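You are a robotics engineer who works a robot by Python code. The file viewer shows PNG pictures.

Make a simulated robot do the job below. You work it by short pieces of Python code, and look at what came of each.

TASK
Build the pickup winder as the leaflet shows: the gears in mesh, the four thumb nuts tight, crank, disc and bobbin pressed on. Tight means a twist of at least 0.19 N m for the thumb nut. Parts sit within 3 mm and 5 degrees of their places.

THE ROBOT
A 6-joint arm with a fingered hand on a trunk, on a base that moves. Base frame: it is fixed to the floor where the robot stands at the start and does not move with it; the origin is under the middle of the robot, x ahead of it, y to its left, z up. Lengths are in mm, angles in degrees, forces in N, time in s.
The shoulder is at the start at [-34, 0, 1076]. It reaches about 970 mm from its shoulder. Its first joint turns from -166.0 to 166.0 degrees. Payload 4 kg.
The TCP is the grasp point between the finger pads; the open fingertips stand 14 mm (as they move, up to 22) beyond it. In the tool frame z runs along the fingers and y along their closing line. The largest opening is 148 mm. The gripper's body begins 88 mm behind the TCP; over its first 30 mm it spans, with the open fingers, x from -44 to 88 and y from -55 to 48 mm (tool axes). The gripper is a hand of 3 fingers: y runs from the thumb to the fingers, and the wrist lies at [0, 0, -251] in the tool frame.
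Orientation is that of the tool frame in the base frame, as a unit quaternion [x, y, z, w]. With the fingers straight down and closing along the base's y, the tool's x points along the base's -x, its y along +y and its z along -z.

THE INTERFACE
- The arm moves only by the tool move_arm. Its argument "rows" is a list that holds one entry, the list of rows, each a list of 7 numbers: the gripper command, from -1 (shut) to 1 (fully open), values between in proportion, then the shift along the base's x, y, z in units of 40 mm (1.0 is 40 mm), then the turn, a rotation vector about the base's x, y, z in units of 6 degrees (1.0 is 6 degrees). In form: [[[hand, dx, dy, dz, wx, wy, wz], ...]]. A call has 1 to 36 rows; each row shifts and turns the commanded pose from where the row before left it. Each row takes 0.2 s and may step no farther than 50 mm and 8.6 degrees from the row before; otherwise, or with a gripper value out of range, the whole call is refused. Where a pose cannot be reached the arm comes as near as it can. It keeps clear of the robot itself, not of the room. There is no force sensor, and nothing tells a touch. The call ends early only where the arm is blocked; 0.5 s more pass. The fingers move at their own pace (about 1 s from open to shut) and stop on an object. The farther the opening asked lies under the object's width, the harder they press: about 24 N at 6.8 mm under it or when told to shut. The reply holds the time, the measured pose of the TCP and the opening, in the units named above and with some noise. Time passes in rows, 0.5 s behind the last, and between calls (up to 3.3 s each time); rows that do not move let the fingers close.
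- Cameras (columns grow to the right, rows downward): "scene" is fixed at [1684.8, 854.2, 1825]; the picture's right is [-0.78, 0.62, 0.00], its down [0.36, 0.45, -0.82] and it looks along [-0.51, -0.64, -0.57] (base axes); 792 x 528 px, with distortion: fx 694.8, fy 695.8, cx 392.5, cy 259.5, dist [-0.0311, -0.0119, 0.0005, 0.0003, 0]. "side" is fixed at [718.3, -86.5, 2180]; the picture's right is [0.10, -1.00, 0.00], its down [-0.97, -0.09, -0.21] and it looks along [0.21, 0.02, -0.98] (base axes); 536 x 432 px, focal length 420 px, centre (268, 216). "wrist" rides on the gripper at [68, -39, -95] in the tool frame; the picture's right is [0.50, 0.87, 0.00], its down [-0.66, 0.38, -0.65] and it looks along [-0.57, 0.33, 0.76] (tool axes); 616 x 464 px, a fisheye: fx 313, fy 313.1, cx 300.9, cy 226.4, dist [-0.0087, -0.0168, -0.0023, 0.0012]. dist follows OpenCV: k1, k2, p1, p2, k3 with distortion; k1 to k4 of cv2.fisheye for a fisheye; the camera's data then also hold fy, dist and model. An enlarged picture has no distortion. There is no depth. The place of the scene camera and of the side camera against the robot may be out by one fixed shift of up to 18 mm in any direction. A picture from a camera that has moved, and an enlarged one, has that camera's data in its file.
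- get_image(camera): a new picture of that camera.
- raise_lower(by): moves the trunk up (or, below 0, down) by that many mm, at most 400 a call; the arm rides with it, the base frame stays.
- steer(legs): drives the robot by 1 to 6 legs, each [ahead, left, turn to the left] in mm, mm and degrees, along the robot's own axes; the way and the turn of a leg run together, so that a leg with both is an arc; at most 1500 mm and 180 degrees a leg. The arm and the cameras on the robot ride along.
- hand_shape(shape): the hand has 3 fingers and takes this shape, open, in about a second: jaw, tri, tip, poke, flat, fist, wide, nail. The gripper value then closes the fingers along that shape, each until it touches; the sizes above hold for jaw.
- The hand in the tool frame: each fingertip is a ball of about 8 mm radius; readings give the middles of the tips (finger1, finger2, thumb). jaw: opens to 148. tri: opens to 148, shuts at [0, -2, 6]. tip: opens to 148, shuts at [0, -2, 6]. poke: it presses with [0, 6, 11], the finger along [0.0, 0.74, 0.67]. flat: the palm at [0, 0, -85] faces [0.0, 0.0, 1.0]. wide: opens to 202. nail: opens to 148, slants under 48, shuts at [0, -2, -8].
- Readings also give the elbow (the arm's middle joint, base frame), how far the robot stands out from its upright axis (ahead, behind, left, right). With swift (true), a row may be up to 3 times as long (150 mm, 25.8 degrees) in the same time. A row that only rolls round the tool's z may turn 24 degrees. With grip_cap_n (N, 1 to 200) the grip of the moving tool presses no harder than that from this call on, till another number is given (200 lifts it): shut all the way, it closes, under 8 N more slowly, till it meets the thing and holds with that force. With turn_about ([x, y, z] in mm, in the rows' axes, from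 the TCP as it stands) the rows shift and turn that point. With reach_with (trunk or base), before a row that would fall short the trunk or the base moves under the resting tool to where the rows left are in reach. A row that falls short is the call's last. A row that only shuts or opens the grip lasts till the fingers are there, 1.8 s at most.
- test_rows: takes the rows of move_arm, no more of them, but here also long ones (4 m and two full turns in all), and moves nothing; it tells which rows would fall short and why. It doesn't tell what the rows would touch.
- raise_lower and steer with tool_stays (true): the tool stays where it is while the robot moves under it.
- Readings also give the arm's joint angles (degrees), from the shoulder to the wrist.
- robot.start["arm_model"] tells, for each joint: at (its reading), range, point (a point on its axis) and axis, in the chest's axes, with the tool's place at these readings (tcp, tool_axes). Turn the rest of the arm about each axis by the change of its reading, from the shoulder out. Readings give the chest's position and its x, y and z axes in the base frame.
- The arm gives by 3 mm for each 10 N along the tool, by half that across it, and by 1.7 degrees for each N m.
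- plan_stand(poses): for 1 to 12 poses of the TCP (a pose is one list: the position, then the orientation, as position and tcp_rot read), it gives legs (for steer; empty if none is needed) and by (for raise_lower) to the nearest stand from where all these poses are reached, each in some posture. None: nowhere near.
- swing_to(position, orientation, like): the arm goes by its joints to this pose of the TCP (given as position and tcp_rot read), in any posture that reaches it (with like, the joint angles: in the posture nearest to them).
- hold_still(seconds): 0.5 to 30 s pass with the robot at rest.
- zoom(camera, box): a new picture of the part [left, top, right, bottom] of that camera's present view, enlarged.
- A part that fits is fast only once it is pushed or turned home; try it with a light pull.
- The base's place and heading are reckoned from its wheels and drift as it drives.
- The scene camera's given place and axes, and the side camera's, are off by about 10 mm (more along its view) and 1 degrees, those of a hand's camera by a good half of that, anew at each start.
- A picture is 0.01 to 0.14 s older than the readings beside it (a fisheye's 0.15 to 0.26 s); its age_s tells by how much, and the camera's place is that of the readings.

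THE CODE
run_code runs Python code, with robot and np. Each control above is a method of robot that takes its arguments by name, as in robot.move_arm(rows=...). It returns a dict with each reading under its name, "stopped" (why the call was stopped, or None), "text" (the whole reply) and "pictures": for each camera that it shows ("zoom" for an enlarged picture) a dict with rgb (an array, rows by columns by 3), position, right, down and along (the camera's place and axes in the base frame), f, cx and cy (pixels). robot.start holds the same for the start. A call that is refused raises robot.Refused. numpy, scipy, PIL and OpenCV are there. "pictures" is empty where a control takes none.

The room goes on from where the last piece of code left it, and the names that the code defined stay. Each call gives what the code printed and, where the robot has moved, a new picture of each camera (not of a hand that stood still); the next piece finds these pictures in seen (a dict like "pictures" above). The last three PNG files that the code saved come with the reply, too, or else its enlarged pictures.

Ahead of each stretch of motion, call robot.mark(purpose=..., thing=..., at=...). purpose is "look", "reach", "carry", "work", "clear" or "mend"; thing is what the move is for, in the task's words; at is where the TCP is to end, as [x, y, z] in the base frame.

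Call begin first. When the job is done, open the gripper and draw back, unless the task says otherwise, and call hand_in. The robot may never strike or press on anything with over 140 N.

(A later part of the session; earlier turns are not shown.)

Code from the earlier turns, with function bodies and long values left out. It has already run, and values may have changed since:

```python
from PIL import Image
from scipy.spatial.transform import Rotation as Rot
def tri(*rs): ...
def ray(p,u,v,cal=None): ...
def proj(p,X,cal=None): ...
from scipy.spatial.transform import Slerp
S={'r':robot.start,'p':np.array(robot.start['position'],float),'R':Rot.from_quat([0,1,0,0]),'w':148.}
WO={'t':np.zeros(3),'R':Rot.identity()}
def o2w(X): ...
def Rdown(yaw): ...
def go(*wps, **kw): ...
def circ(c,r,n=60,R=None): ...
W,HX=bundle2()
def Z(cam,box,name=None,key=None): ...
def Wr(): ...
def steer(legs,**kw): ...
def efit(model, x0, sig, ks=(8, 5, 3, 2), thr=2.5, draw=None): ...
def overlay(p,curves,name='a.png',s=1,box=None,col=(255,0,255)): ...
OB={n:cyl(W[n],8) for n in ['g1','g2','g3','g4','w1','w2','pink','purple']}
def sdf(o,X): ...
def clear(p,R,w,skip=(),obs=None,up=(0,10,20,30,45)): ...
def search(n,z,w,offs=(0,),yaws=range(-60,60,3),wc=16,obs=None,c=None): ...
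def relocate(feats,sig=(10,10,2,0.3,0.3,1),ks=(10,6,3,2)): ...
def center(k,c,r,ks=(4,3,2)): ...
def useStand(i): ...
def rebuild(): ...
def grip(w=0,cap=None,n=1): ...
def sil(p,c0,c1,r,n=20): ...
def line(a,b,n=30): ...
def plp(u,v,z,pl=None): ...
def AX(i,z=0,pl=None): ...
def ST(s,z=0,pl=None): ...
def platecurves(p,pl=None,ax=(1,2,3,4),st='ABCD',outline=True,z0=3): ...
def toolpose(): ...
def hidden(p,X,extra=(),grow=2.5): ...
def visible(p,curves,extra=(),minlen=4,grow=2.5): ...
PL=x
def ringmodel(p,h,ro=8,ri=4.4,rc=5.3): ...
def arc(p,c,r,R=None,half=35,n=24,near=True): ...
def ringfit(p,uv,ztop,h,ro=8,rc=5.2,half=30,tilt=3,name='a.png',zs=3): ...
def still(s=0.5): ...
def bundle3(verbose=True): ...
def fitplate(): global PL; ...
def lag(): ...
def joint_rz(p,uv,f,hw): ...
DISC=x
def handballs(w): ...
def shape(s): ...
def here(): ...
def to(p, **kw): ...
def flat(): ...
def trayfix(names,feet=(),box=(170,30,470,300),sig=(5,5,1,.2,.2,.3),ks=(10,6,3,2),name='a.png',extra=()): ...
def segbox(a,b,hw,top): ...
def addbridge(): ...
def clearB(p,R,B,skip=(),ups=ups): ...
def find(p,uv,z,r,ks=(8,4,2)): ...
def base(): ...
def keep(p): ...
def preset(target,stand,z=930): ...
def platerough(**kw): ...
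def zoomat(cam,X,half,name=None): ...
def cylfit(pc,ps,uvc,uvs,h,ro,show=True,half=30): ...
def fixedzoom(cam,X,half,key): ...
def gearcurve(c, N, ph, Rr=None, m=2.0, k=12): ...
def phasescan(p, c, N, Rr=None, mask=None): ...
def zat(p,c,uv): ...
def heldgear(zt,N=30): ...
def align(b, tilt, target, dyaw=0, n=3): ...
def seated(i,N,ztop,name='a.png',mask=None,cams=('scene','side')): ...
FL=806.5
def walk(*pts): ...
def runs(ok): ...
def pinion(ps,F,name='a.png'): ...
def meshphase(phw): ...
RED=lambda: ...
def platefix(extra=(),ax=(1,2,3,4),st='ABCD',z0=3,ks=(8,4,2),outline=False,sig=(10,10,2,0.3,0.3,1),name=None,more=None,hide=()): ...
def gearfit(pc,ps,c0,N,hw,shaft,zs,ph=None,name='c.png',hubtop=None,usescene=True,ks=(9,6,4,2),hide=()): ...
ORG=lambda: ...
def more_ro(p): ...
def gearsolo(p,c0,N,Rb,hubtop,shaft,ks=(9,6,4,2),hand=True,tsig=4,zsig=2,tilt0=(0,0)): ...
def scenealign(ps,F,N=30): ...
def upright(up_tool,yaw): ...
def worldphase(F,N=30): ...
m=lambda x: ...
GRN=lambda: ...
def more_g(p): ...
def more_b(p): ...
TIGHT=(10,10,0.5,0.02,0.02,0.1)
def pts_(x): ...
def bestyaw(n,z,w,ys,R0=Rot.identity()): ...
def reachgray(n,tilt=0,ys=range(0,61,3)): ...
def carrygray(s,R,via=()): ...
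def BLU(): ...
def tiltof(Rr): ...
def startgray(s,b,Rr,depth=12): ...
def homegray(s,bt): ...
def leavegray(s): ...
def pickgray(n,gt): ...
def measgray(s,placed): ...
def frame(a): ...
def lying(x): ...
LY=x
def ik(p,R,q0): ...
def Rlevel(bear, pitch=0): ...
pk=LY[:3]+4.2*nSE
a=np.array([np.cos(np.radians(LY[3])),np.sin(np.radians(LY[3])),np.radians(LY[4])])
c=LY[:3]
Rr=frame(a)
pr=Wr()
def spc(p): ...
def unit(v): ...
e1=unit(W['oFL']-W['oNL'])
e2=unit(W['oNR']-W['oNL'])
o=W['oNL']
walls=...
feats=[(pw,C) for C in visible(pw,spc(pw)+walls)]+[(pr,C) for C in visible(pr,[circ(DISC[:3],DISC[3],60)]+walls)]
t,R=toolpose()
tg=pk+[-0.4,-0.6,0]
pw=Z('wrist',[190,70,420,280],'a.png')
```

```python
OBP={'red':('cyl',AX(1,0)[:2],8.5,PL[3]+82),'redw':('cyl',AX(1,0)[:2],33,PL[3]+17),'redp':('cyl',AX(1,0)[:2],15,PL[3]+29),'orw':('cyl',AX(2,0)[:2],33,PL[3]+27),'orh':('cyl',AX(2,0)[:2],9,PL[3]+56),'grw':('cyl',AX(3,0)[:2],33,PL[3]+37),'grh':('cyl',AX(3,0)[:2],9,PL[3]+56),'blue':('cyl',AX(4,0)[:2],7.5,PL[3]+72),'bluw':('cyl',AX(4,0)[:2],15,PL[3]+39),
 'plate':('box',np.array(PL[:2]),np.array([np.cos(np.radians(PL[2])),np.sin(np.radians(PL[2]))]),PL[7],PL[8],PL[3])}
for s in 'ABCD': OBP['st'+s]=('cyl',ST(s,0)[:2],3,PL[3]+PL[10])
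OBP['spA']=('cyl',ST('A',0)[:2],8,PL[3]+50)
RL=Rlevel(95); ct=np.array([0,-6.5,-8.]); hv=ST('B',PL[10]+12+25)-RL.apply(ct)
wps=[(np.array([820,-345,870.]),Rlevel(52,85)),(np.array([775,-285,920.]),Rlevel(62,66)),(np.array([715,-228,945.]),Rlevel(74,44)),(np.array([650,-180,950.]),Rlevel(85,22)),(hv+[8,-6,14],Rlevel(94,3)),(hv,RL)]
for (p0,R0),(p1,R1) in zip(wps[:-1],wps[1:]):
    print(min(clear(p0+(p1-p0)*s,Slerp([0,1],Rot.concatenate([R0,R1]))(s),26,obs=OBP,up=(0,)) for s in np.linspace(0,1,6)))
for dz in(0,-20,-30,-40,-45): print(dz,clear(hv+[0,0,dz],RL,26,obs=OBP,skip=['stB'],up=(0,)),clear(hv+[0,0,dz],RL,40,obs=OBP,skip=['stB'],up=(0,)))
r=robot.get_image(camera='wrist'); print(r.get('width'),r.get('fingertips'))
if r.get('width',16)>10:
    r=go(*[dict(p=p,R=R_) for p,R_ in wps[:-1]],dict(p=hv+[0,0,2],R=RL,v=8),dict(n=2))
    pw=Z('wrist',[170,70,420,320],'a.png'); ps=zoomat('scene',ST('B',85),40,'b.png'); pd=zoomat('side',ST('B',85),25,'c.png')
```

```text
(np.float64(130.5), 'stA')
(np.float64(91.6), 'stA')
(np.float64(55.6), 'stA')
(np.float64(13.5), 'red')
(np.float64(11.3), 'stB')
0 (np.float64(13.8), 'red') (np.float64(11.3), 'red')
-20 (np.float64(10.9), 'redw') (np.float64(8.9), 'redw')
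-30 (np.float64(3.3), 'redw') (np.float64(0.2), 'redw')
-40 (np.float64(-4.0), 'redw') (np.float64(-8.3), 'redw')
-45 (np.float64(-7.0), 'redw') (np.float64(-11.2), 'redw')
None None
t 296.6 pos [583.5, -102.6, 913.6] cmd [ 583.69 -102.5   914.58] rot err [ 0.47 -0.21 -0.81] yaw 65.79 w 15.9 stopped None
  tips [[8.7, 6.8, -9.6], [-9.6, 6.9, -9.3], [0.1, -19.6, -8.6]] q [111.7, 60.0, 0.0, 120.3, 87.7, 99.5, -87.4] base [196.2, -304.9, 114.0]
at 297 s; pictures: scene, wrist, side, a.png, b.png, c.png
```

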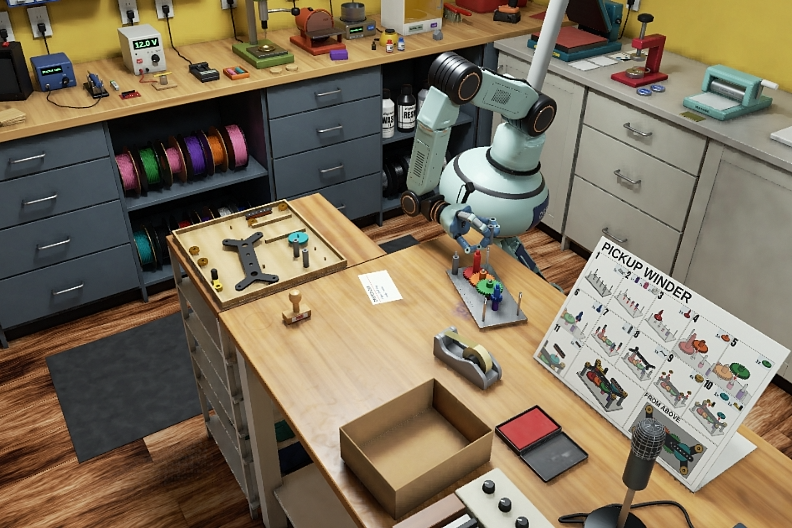

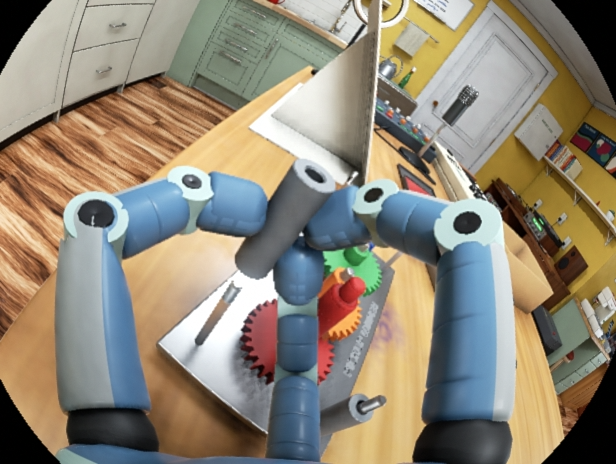

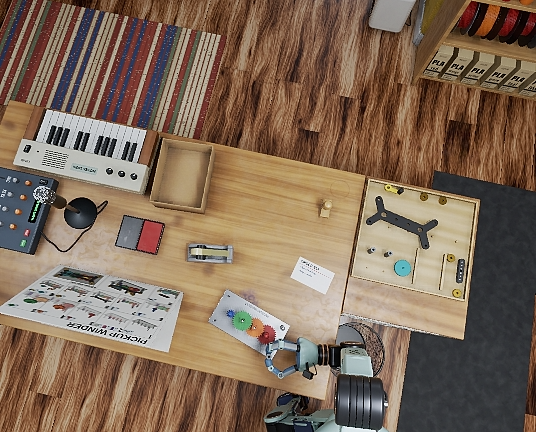

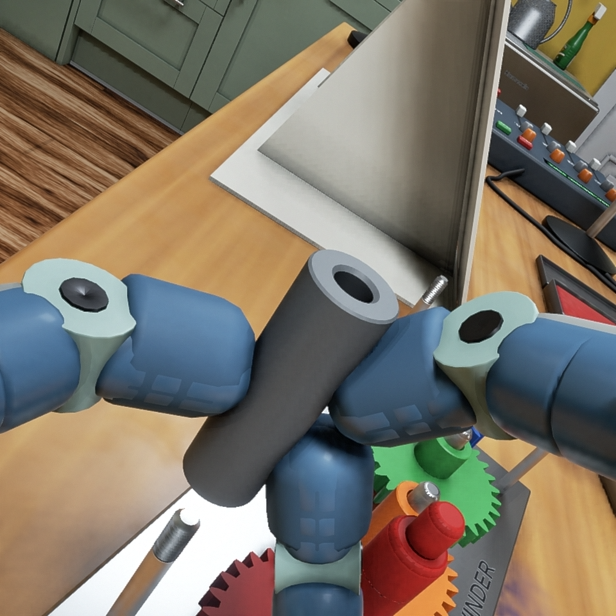

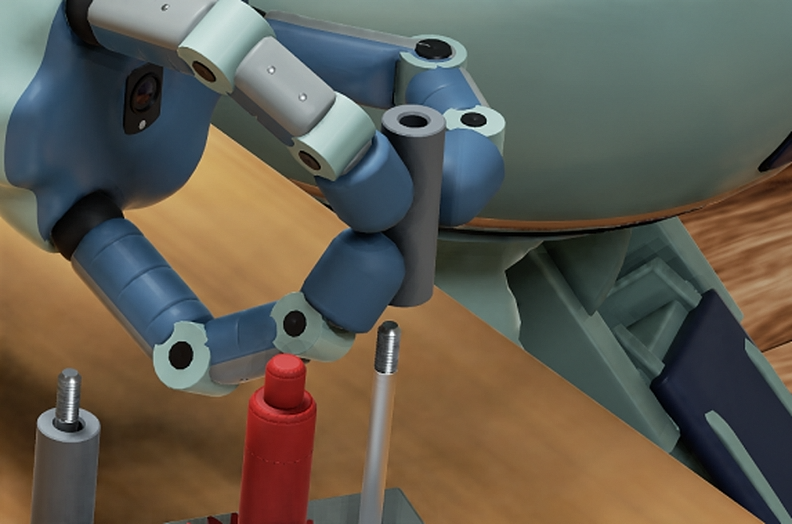

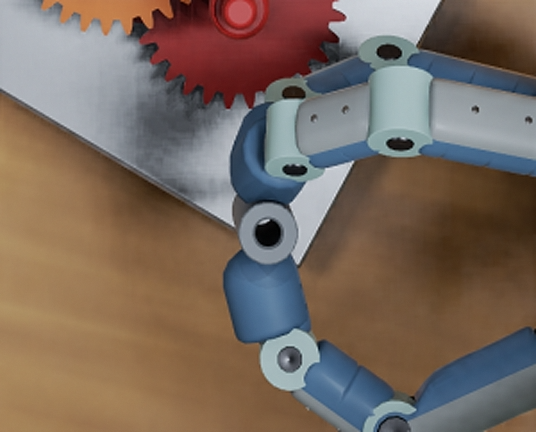

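```python
t,R=toolpose(); ex=[[*(t+R.apply([x,-6.5,-8])),9] for x in range(-24,26,4)]
pr=Wr(); pq=Z('wrist',[140,230,420,440])
hid=RED()+ORG()+GRN()+BLU()+[[*ST('A',z),8.5] for z in range(4,50,5)]
feats=[(p,C) for p in(pr,pq) for C in visible(p,platecurves(p,ax=(),st='ABCD',z0=3,outline=True),ex+hid)]+[(pq,C) for C in visible(pq,sil(pq,ST('A',4),ST('A',47),8)+[circ(ST('A',49.7),8,40)],ex)]
relocate(feats,sig=(8,8,4,.3,.3,.3),ks=(20,12,6,3,2)); overlay(pq,[C for p,C in feats if p is pq],'a.png')
X,e=tri(ray(ps,413,121),ray(pd,268,232)); print(X,e)
def m3(x):
    Rr=Rot.from_rotvec(np.radians([x[3],x[4],0])); c=x[:3]; up=Rr.apply([0,0,1]); b=c-50*up
    return [(pw,circ(c-0.3*up,8,60,Rr)),(pw,arc(pw,b,8,Rr,75)),(ps,circ(c-0.3*up,8,40,Rr)),(ps,arc(ps,b,8,Rr,40,30)),(pd,circ(c-.3*up,8,40,Rr))]+[(pw,C) for C in sil(pw,b+up,b+12*up,8,12)+sil(pw,b+40*up,b+49*up,8,10)]+[(ps,sil(ps,b+up,b+48*up,8,30)[k]) for k in(0,)]
x,q=efit(m3,[*X,0,0],[2,2,2,3,3],ks=(12,8,4,2)); Rr=Rot.from_rotvec(np.radians([x[3],x[4],0])); b=x[:3]-Rr.apply([0,0,50]); print(x,q,'bottom-stud',b-ST('B',PL[10]))
t,R=toolpose(); print(R.inv().apply(b-t),R.inv().apply(x[:3]-t))
Image.fromarray(np.hstack([np.array(overlay(pw,[C for p,C in m3(x) if p is pw]+platecurves(pw,outline=False),None))[184:616,100:450],np.array(overlay(ps,[C for p,C in m3(x) if p is ps]+platecurves(ps,outline=False),None))[60:492,270:520],np.array(overlay(pd,[C for p,C in m3(x) if p is pd]+[circ(ST('B',PL[10]),2.5)],None))[:,170:370]])).save('b.png')
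```

```text
reloc [ 3.14  1.11  2.34  0.3   0.6  -0.11] inl 325/389 med 0.33 | WO rot [ 0.3   0.6  -0.62] tcp world [ 589.29 -113.22  917.4 ] odom [583.5, -102.6, 913.6]
[ 580.63 -122.04  937.81] [0.0269365254008525, 0.02693652540079112]
[ 582.34 -120.95  939.58    1.24    0.35] inl 151/268 med 0.43 bottom-stud [ 1.47  2.89 12.55]
[-27.77  -7.55  -6.51] [22.23 -7.61 -6.92]
at 297 s; pictures: a.png, b.png
```

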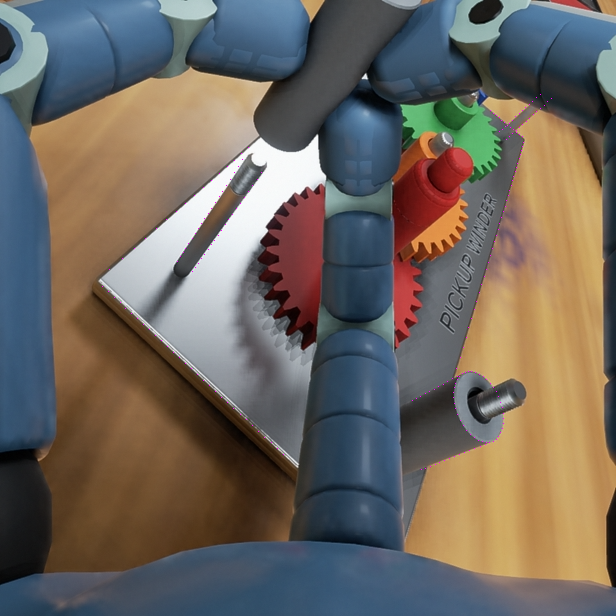

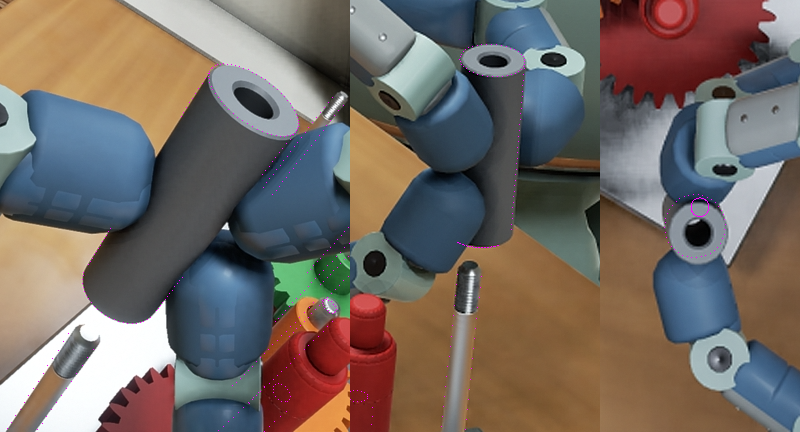

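```python
pd2=Z('side',[252,322,294,364]); ps2=zoomat('scene',ST('B',92),26); pw2=Z('wrist',[195,150,345,310])
def studc(p,o): return sil(p,ST('B',30)+o,ST('B',PL[10]-3)+o,3)+[arc(p,ST('B',PL[10])+o,2.0,None,70,12,near=False)]
def m4(x):
    Rr=Rot.from_rotvec(np.radians([x[3],x[4],0])); up=Rr.apply([0,0,1]); out=[]
    for p,o in((pw2,x[5:8]),(ps2,x[8:11]),(pd2,x[11:14])):
        c=x[:3]+o; b=c-L50*up
        if p is pw2: cs=[circ(c-0.6*up,8,60,Rr),arc(p,b+.6*up,8,Rr,80,40)]+sil(p,b+up,b+12*up,8,12)+sil(p,b+40*up,b+48*up,8,10)+studc(p,o)
        if p is ps2: cs=[circ(c-0.6*up,8,40,Rr),arc(p,b+.6*up,8,Rr,80,40)[SL],sil(p,b+up,b+48*up,8,30)[0]]+studc(p,o)
        if p is pd2: cs=[circ(c-.6*up,8,40,Rr),circ(AX(1,69)+o,8.4,40),circ(AX(1,80)+o,4.7,30),circ(ST('A',49.4)+o,8,40)]+[C+o for C in platecurves(p,ax=(),st='')[:0]]
        out+=[(p,C) for C in cs]
    return out
L50=49.8; SL=slice(12,40)
x,q=efit(m4,[581.5,-121.5,938.7,1,0]+[0]*9,[3,3,3,3,3]+[2]*3+[.7]*6,ks=(14,10,6,3,2)); Rr=Rot.from_rotvec(np.radians([x[3],x[4],0])); b=x[:3]-Rr.apply([0,0,L50]); print(x.round(2),q,'bottom-stud',b-ST('B',PL[10]))
Image.fromarray(np.hstack([np.array(overlay(p,[C for q_,C in m4(x) if q_ is p],None).resize((int(p['rgb'].shape[1]*520/p['rgb'].shape[0]),520)))[:,s] for p,s in((pw2,slice(0,520)),(ps2,slice(250,550)),(pd2,slice(0,520)))])).save('b.png')
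```

```text
[ 582.07 -121.09  938.61    1.77    0.42    0.1    -1.6     1.62   14.52   13.05   12.72   -0.76    0.08   -0.02] inl 288/496 med 0.42 bottom-stud [ 1.14  3.21 11.8 ]
at 297 s; pictures: b.png
```

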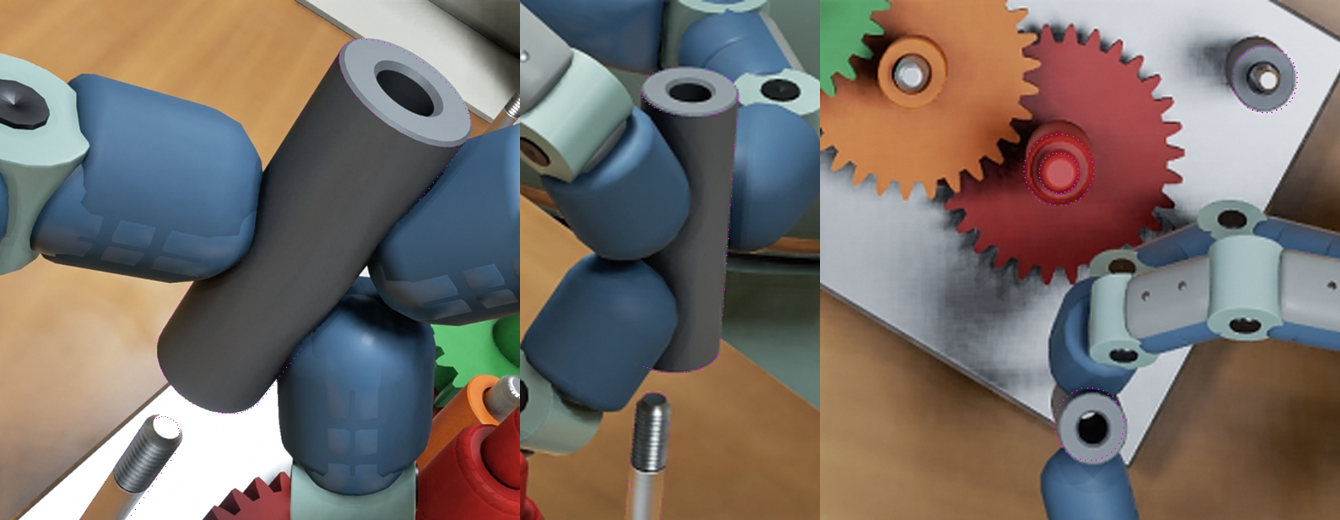

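```python
flat(); b=ST('B',PL[10])+[1.0,3.0,11.8]; t,R=toolpose(); bt=R.inv().apply(b-t)
go(align(b,[1.5,0.3],ST('B',PL[10]+3.5),n=3),dict(n=1),quiet=True)
t,R=toolpose(); b1=t+R.apply(bt); err=ST('B',PL[10])-b1; print('mouth err',err,lag())
go(dict(d=[err[0]*.7,err[1]*.7,-2],n=1),dict(d=[0,0,err[2]+2-8],v=3),dict(n=2))
t,R=toolpose(); print(t+R.apply(bt)-ST('B',0),lag())
pw=Z('wrist',[170,100,420,350],'a.png'); ps=zoomat('scene',ST('B',70),34,'b.png')
```

```text
mouth err [ 1.72  0.91 -2.97] [-1.77 -1.04 -1.53]
t 299.0 pos [583.1, -102.7, 895.0] cmd [ 583.77 -104.12  895.16] rot err [ 0.71  0.04 -0.69] yaw -71.65 w 15.9 stopped None
  tips [[8.7, 6.8, -9.6], [-9.9, 7.2, -9.6], [0.1, -19.6, -8.6]] q [111.5, 62.1, 0.0, 119.1, 87.6, 98.1, -88.1] base [196.2, -304.9, 114.0]
[ 0.63  2.26 58.54] [-0.67  1.42 -0.16]
at 299 s; pictures: scene, wrist, side, a.png, b.png
```

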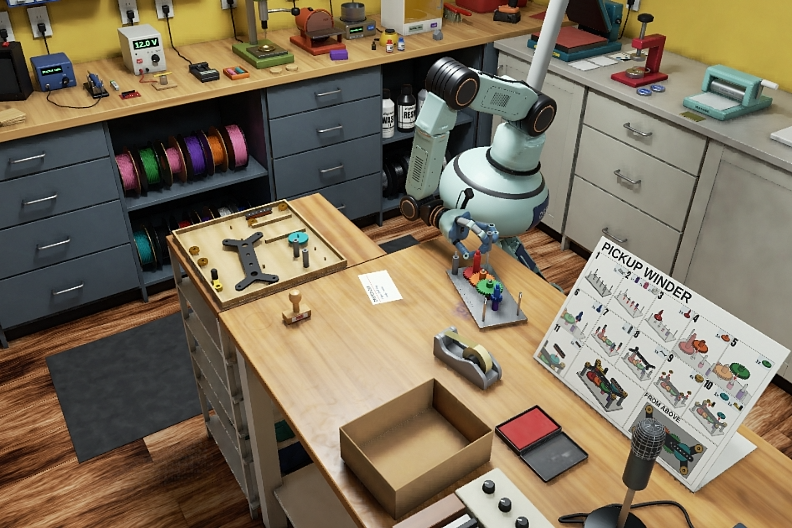

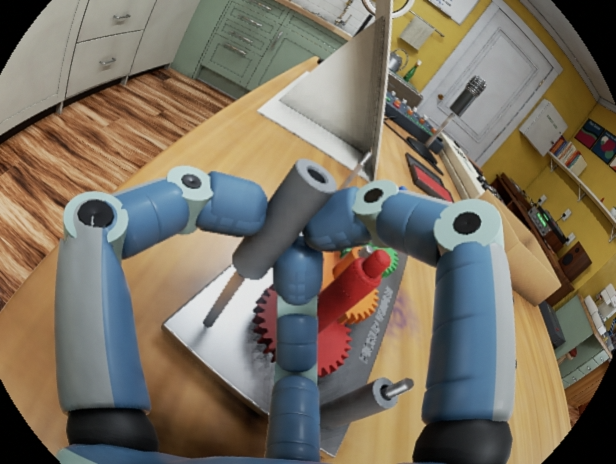

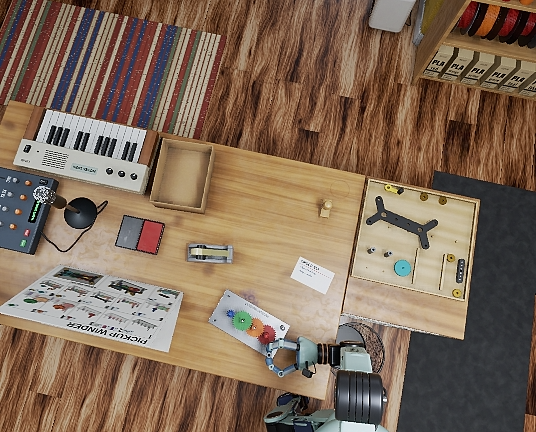

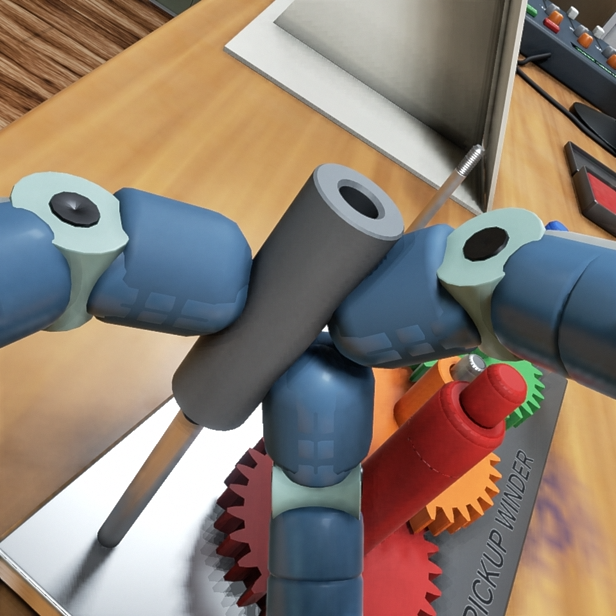

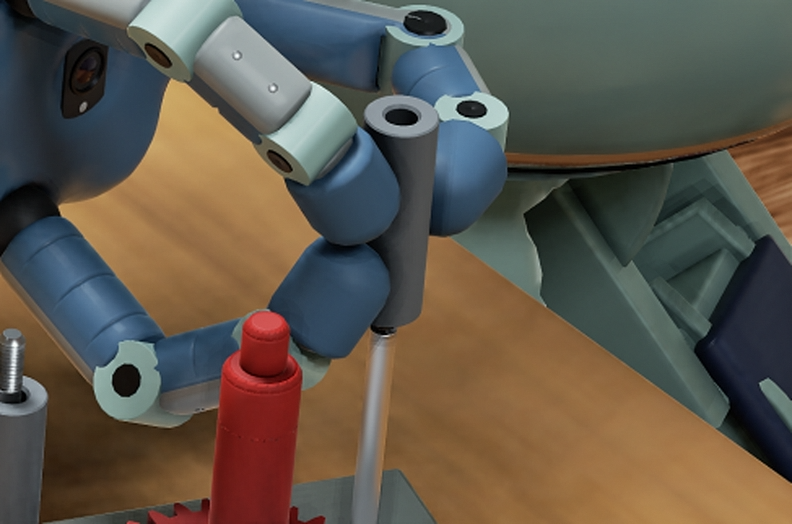

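```python
go(dict(d=[0,-1.0,-3],n=1),dict(d=[0,-0.3,-10],n=3),dict(n=1),quiet=True); t,R=toolpose(); print(t,t+R.apply(bt)-ST('B',0),lag())
ps=zoomat('scene',ST('B',55),34,'b.png')
robot.mark(purpose='clear',thing='grey spacer',at=[650.,-200.,950.])
grip(34)
dv=R.apply([0,0,1]); 
r=go(dict(d=-dv*6+[0,0,10],n=1),dict(d=-dv*16+[0,0,25],n=2),dict(p=[640,-195,955],R=Rlevel(95,22)),dict(p=[740,-280,950],R=Rlevel(105,58)))
ps=zoomat('scene',ST('B',40),40,'c.png')
```

```text
[ 588.26 -116.    884.2 ] [-0.05 -0.49 43.97] [-1.28  0.02 -1.76]
t 301.4 pos [582.6, -105.7, 880.4] cmd [ 583.78 -105.42  882.16] rot err [ 0.53  0.09 -0.52] yaw -77.50 w 33.6 stopped None
  tips [[21.3, 12.8, -8.8], [-21.1, 12.7, -8.2], [0.3, -25.7, -7.6]] q [111.3, 64.1, 0.0, 118.2, 87.7, 98.1, -89.3] base [196.2, -304.9, 114.0]
t 304.3 pos [736.5, -266.3, 944.2] cmd [ 736.01 -267.74  946.2 ] rot err [ 0.3  -0.46 -0.04] yaw -74.09 w 33.7 stopped None
  tips [[22.5, 12.7, -7.8], [-21.1, 12.7, -8.2], [0.1, -24.3, -8.9]] q [120.6, 44.0, 0.0, 89.3, 40.2, 71.2, -43.7] base [196.2, -304.9, 114.0]
at 304 s; pictures: scene, wrist, side, b.png, c.png
```

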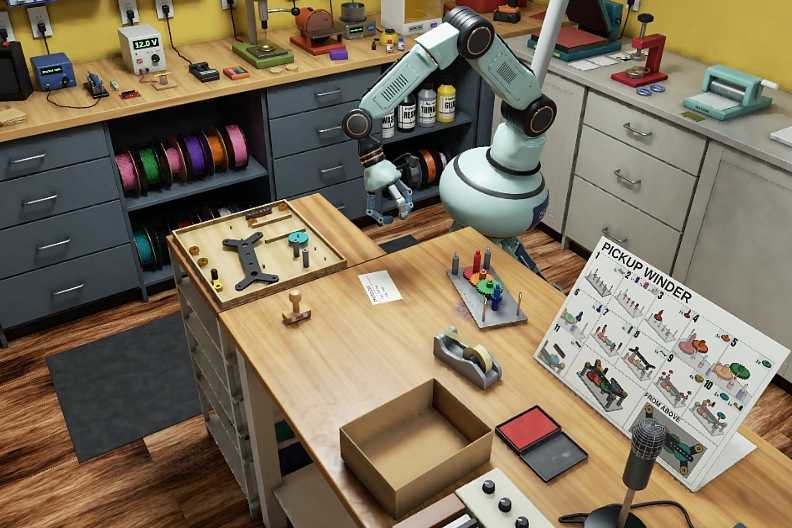

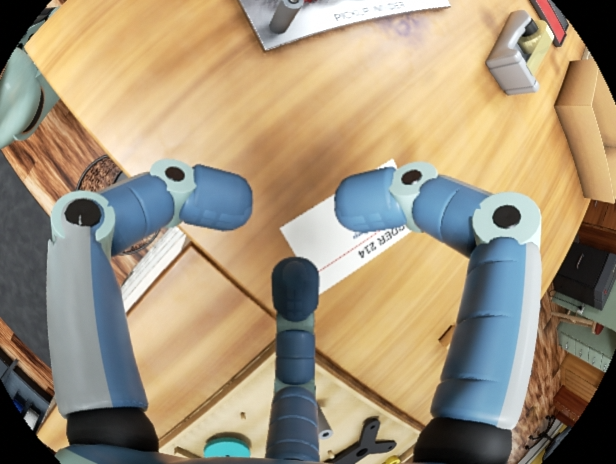

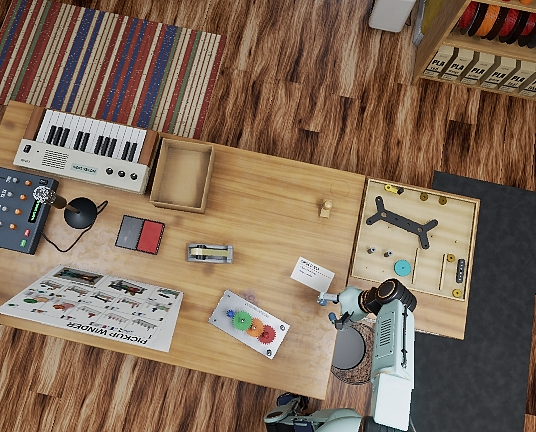

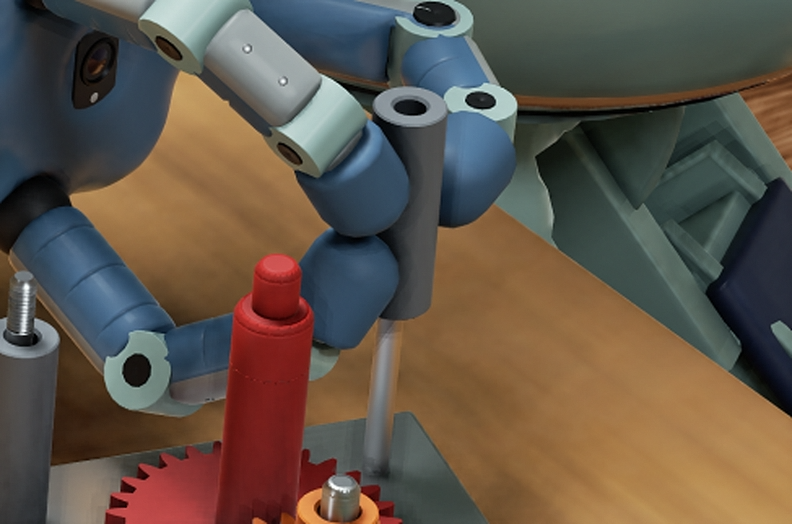

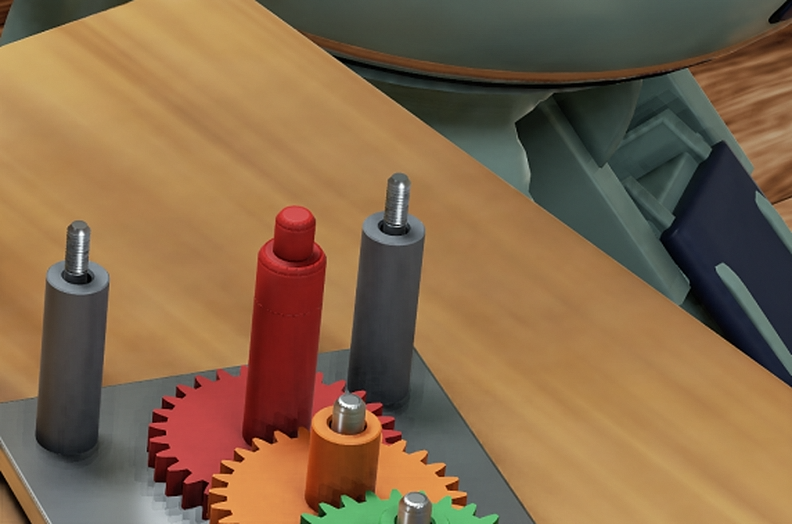

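```python
OBP['spB']=('cyl',ST('B',0)[:2],8,PL[3]+50)
def setpair(wpt,odo,rot=-0.6):
    WO['R']=Rot.from_euler('z',rot,degrees=True); WO['t']=np.array(wpt)-WO['R'].apply(odo)
setpair([875.6,-416.2,877.5],[875.8,-402.6,876.4]); GZ=845.0
def reachgray(n,tilt,ys,via=()):
    robot.mark(purpose='reach',thing='grey spacer',at=[float(W[n][0]),float(W[n][1]),GZ])
    c,h=base(); e=W[n][:2]-c; e/=np.linalg.norm(e); T_=Rot.from_rotvec(np.radians(tilt)*np.array([e[1],-e[0],0]))
    y=bestyaw(n,GZ,27,list(ys),T_); ax_=T_.apply([0,0,1]); g=np.array([*W[n][:2],GZ])+5.7*(ax_-[0,0,1])
    print([ik(g+[0,0,dz],T_*Rdown(y),[120,70,0,40,5,60,-30])[0].round(0) for dz in(0,50)])
    r=go(*via,dict(p=g+[-30,22,72],R=T_*Rdown(y),w=27),dict(p=g+[0,0,40],v=18),dict(d=[0,0,-3],n=2),dict(n=2),quiet=True)
    left=[k for k in('g1','g2','g3','g4') if k in OB]
    pa=Z('wrist',[150,30,450,300]); cs=visible(pa,[circ(W[k],8) for k in left]+[C for k in left for C in sil(pa,[*W[k][:2],FL+2],W[k]-[0,0,2],8)]+[arc(pa,np.array([*W[k][:2],FL]),8,half=70) for k in left]+[circ(DISC[:3],DISC[3],90)]+[C for C in walls[:2]])
    relocate([(pa,C) for C in cs],sig=(6,6,1,.03,.03,.1),ks=(16,10,5,3,2)); overlay(pa,cs,'a.png'); flat()
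    print(here()-g,r['stopped']); return g
robot.mark(purpose='reach',thing='grey spacer',at=[float(W['g4'][0]),float(W['g4'][1]),GZ])
shape('jaw')
gt=reachgray('g4',5,range(-75,-34,3))
```

```text
t 305.2 pos [736.5, -266.3, 944.1] cmd [ 736.01 -267.74  946.2 ] rot err [ 0.28 -0.44 -0.12] yaw -74.19 w 142.1 stopped None
  tips [[69.1, 39.5, 6.6], [-68.2, 40.0, 7.7], [0.0, -80.3, 6.0]] q [120.6, 43.9, 0.0, 89.4, 40.3, 71.1, -43.8] base [196.2, -304.9, 114.0]
g4 yaw (6, 0, -54)
[array([119.,  73.,   0.,  42.,   9.,  65., -45.]), array([120.,  70.,   0.,  40.,   9.,  70., -45.])]
reloc [ 2.98  0.97 -1.34  0.    0.69 -0.02] inl 154/197 med 0.45 | WO rot [-0.    0.69 -0.62] tcp world [ 930.63 -420.07  878.96] odom [927.9, -406.9, 879.2]
[ 0.47  2.06 33.99] None
at 308 s; pictures: scene, wrist, side, a.png
```

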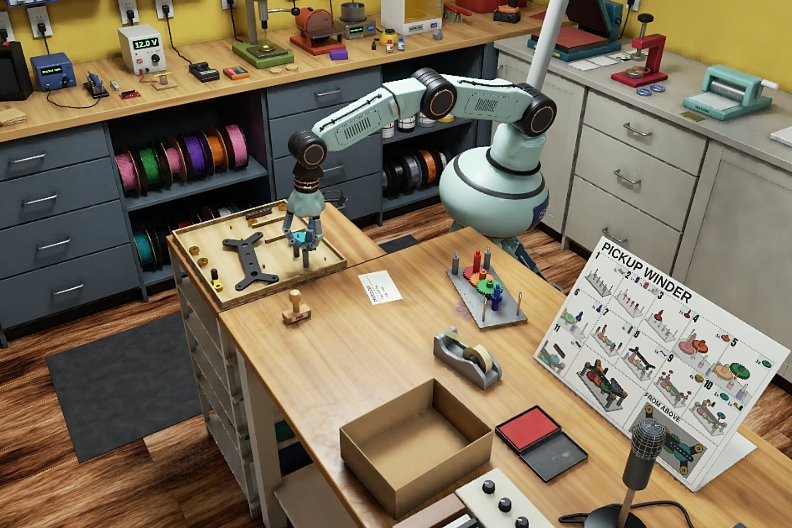

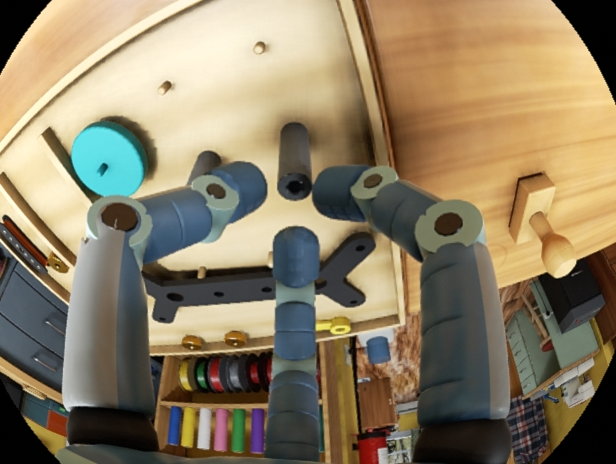

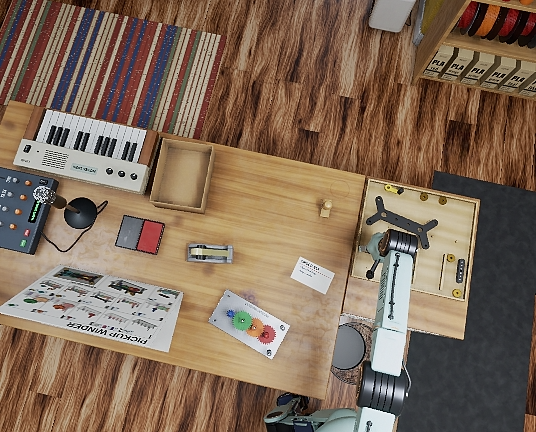

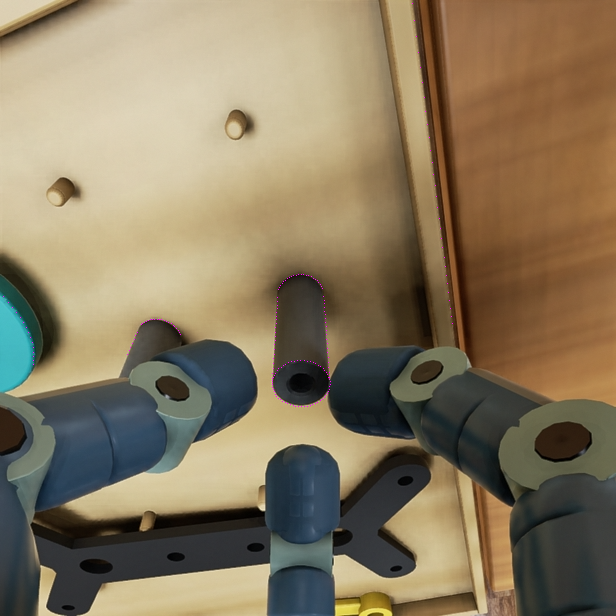

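```python
go(to([gt[0],gt[1],872],n=1),to(gt+[0,0,4],v=10),dict(n=1),quiet=True); print(here()-gt,lag())
go(to(gt,n=1),dict(n=1),quiet=True); print(here()-gt,lag(),S['r']['fingertips'])
r=grip(8,7); OB.pop('g4')
r=go(dict(d=[0,0,4],n=1),dict(d=[0,0,12],n=2),dict(n=2))
pc=Z('wrist',[220,125,380,295],'a.png'); ps=zoomat('scene',gt,36,'b.png')
```

```text
[ 1.43 -1.55  4.59] [-1.08 -0.48 -1.09]
[ 0.35  0.66 -2.11] [-0.74  0.18 -3.21] [[18.5, 11.2, 5.5], [-18.2, 10.7, 6.2], [-0.4, -21.1, 6.1]]
t 311.2 pos [927.9, -408.3, 843.2] cmd [ 928.54 -408.48  846.31] rot err [ 0.42 -0.17  0.14] yaw -53.40 w 15.3 stopped None
  tips [[11.8, 6.1, 5.0], [-11.3, 5.7, 5.4], [0.0, -13.5, 5.2]] q [119.4, 72.0, 0.0, 44.3, 9.7, 63.4, -46.0] base [196.2, -304.9, 114.0]
t 312.3 pos [928.8, -406.7, 860.8] cmd [ 928.54 -408.48  862.31] rot err [ 0.42 -0.17  0.14] yaw -53.40 w 13.7 stopped None
  tips [[12.9, 6.8, 5.2], [-11.6, 7.4, 5.2], [0.0, -13.5, 5.2]] q [119.5, 70.9, 0.0, 43.8, 9.5, 64.9, -45.8] base [196.2, -304.9, 114.0]
at 312 s; pictures: scene, wrist, side, a.png, b.png
```

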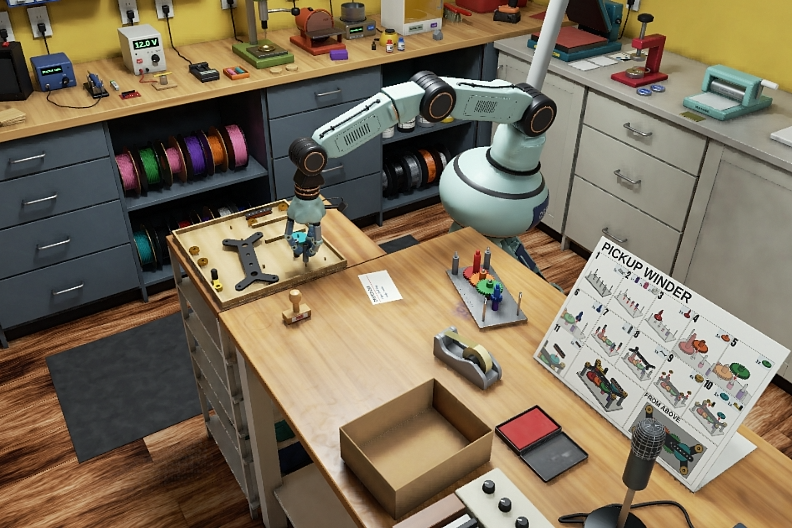

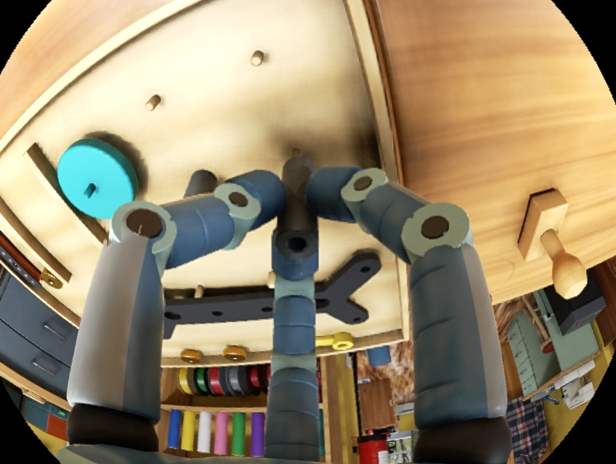

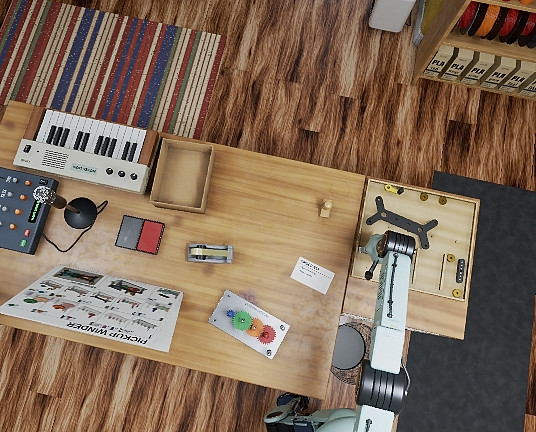

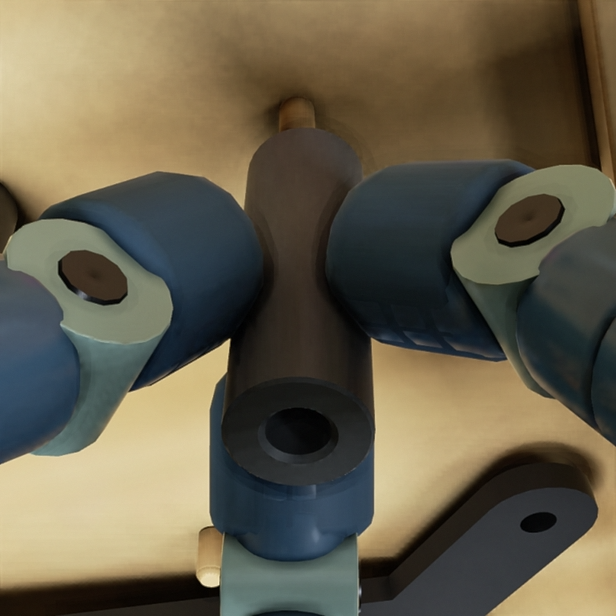

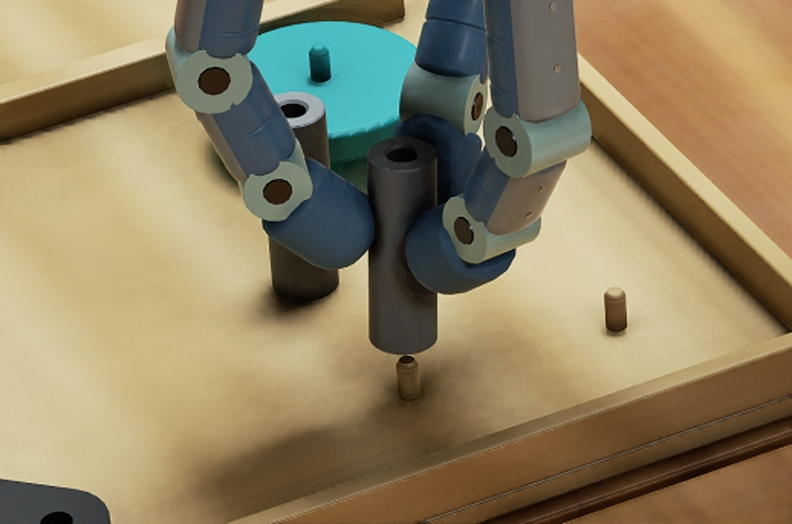

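```python
t,R=toolpose(); X=t+R.apply([0,0,-12])
top,b,Rr=cylfit(pc,ps,proj(pc,X),(402,156),50,8,show=False)
t,R=toolpose(); ut=R.inv().apply(Rr.apply([0,0,1])); bt=R.inv().apply(b-t); tt=R.inv().apply(top-t); print(ut,bt)
def carrygray(s,yaw,ut,bt,via=()):
    R=upright(ut,yaw); tgt=ST(s,PL[10]+10)-R.apply(bt)
    robot.mark(purpose='carry',thing='grey spacer',at=[float(tgt[0]),float(tgt[1]),float(tgt[2]-75)])
    c=o2w(S['p']); e=(tgt-c); e[2]=0; e/=np.linalg.norm(e)
    r=go(dict(d=e*10+[0,0,25],v=25),dict(p=c+e*70+[0,0,62]),*via,dict(p=tgt-e*25+[0,0,18],R=R),dict(p=tgt+[0,0,6],v=15),dict(p=tgt+[0,0,3],n=2),dict(n=2),quiet=True)
    print(r['width'],r['stopped'],here(),lag(),r['fingertips'])
def measgray(s,placed,tt):
    t,R=toolpose(); ex=[[*(t+R.apply([0,0,z])),8.5] for z in range(-12,42,4)]
    hid=RED()+ORG()+GRN()+BLU()+[[*ST(k,z),8.5] for k in placed for z in range(4,50,5)]
    def more(p): return [C for k in placed for C in sil(p,ST(k,4),ST(k,47),8)+[circ(ST(k,49.7),8,40)]]
    platefix(ex,hide=hid,ax=(),st='ABCD',z0=3,outline=True,sig=TIGHT,ks=(14,10,6,3,2),more=more if placed else None,name='a.png')
    pc=Z('wrist',[225,130,375,285]); ps=zoomat('scene',ST(s,90),40,'b.png')
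    t,R=toolpose(); X=t+R.apply(tt)
    return cylfit(pc,ps,proj(pc,X),proj(ps,X),50,8)
carrygray('C',-42,ut,bt)
top,b,Rr=measgray('C','AB',tt)
```

```text
tri [ 929.05 -419.3   874.02] [0.16 0.16] top [ 928.77 -420.21  874.19] tilt [ 0.61 -0.46] bottom [ 929.18 -419.68  824.19] inl 83/178 med 0.73 | tool top [  0.57  -1.47 -13.82] bottom [ 3.62 -4.28 36.01]
[-0.06  0.06 -1.  ] [ 3.62 -4.28 36.01]
13.8 None [741.    23.3  925.36] [ 0.65  0.85 -1.02] [[12.9, 6.8, 5.2], [-12.6, 5.6, 5.1], [0.0, -13.5, 5.2]]
reloc [-0.03 -0.76  4.24  0.33 -0.27 -0.06] inl 283/341 med 0.33 | WO rot [ 0.33 -0.27 -0.68] tcp world [740.97  22.54 929.6 ] odom [733.5, 34.4, 925.6]
tri [738.3   21.57 943.21] [0. 0.] top [738.47  21.2  941.97] tilt [ 1.33 -3.03] bottom [741.12  22.37 892.05] inl 67/178 med 0.40 | tool top [  0.26  -1.72 -12.57] bottom [ 1.84 -2.86 37.39]
at 316 s; pictures: scene, wrist, side, a.png, b.png, c.png
```

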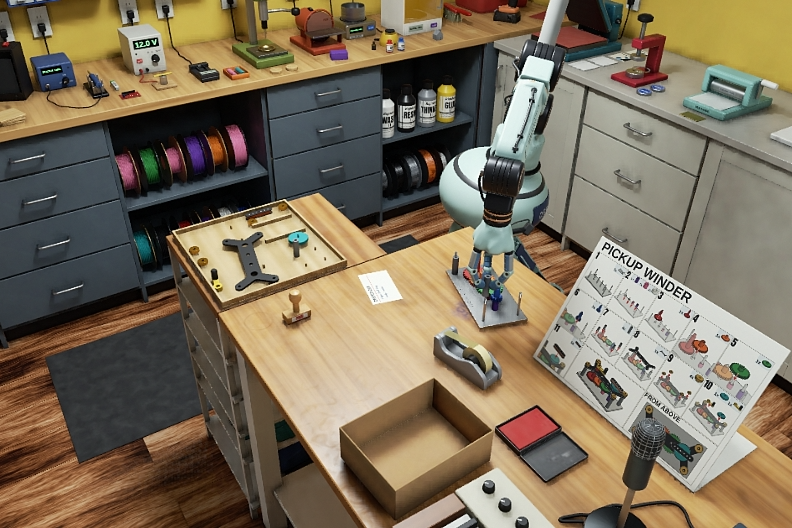

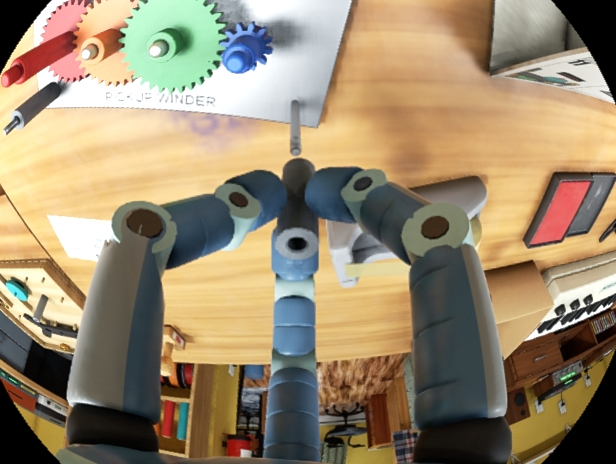

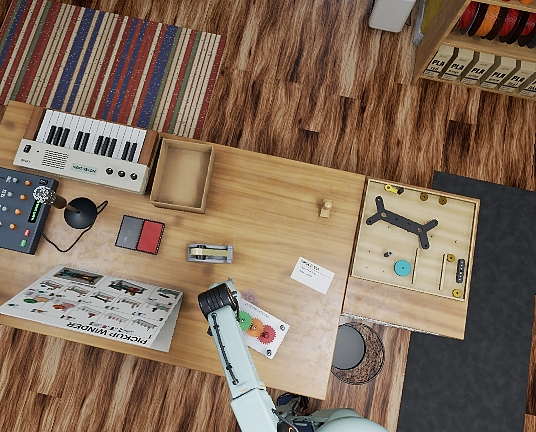

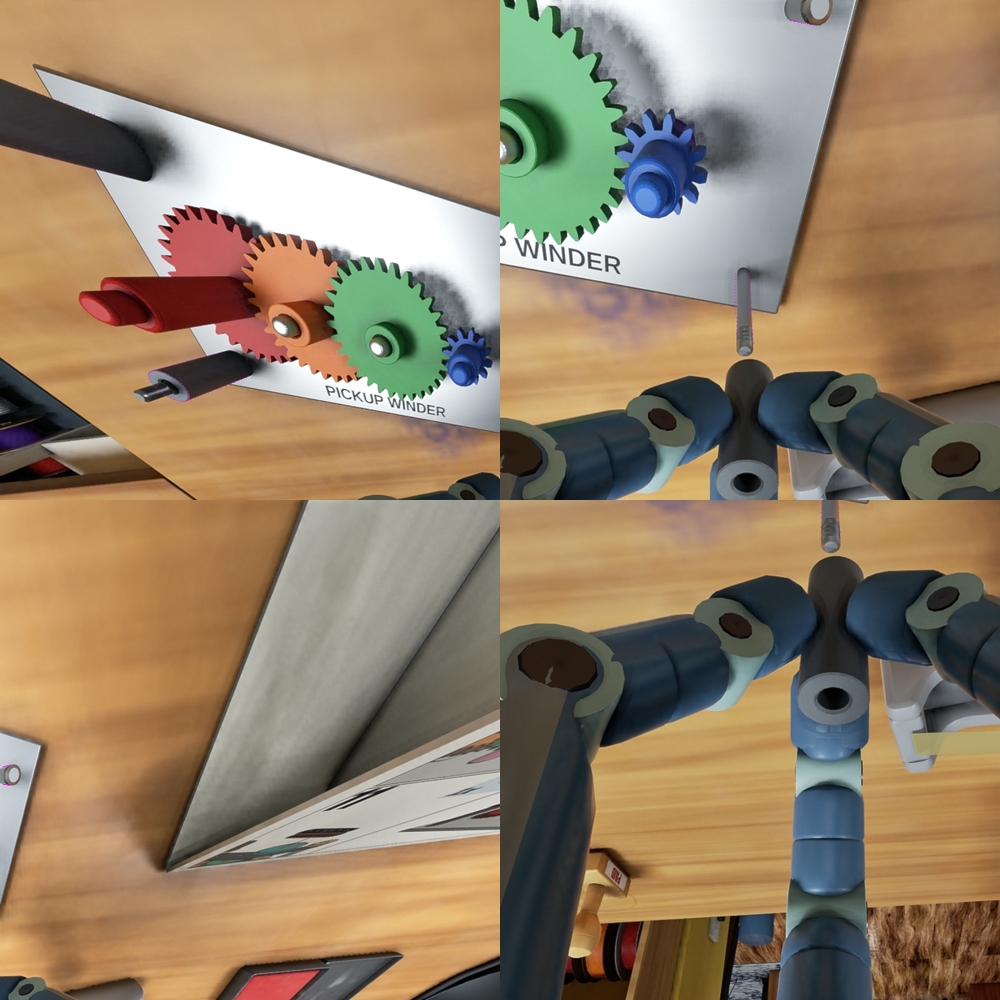

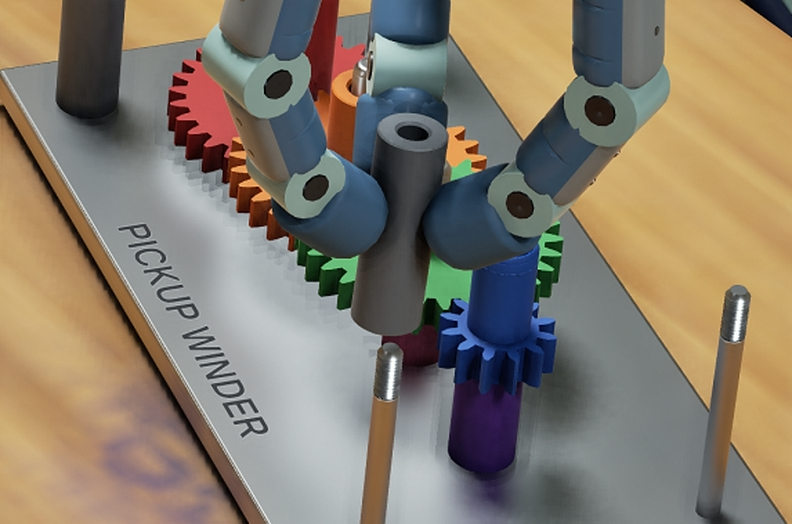

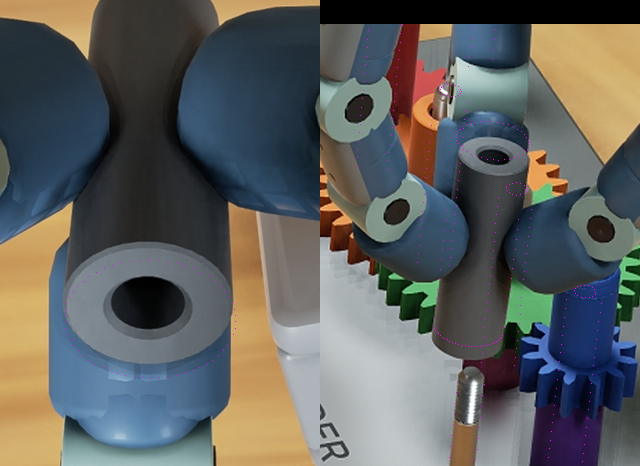

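```python
pc=Z('wrist',[225,130,375,285]); ps=zoomat('scene',ST('C',90),40)
top,b,Rr=cylfit(pc,ps,(298,452),(411,131),50,8); print(b-ST('C',PL[10]))
```

```text
tri [738.93  21.46 938.41] [0.57 0.57] top [740.15  20.64 937.62] tilt [1.18 0.01] bottom [740.15  21.67 887.63] inl 76/178 med 0.29 | tool top [-1.11 -1.34 -8.09] bottom [ 2.33 -4.36 41.7 ]
[ 2.36 -0.06 10.59]
at 316 s; pictures: c.png
```

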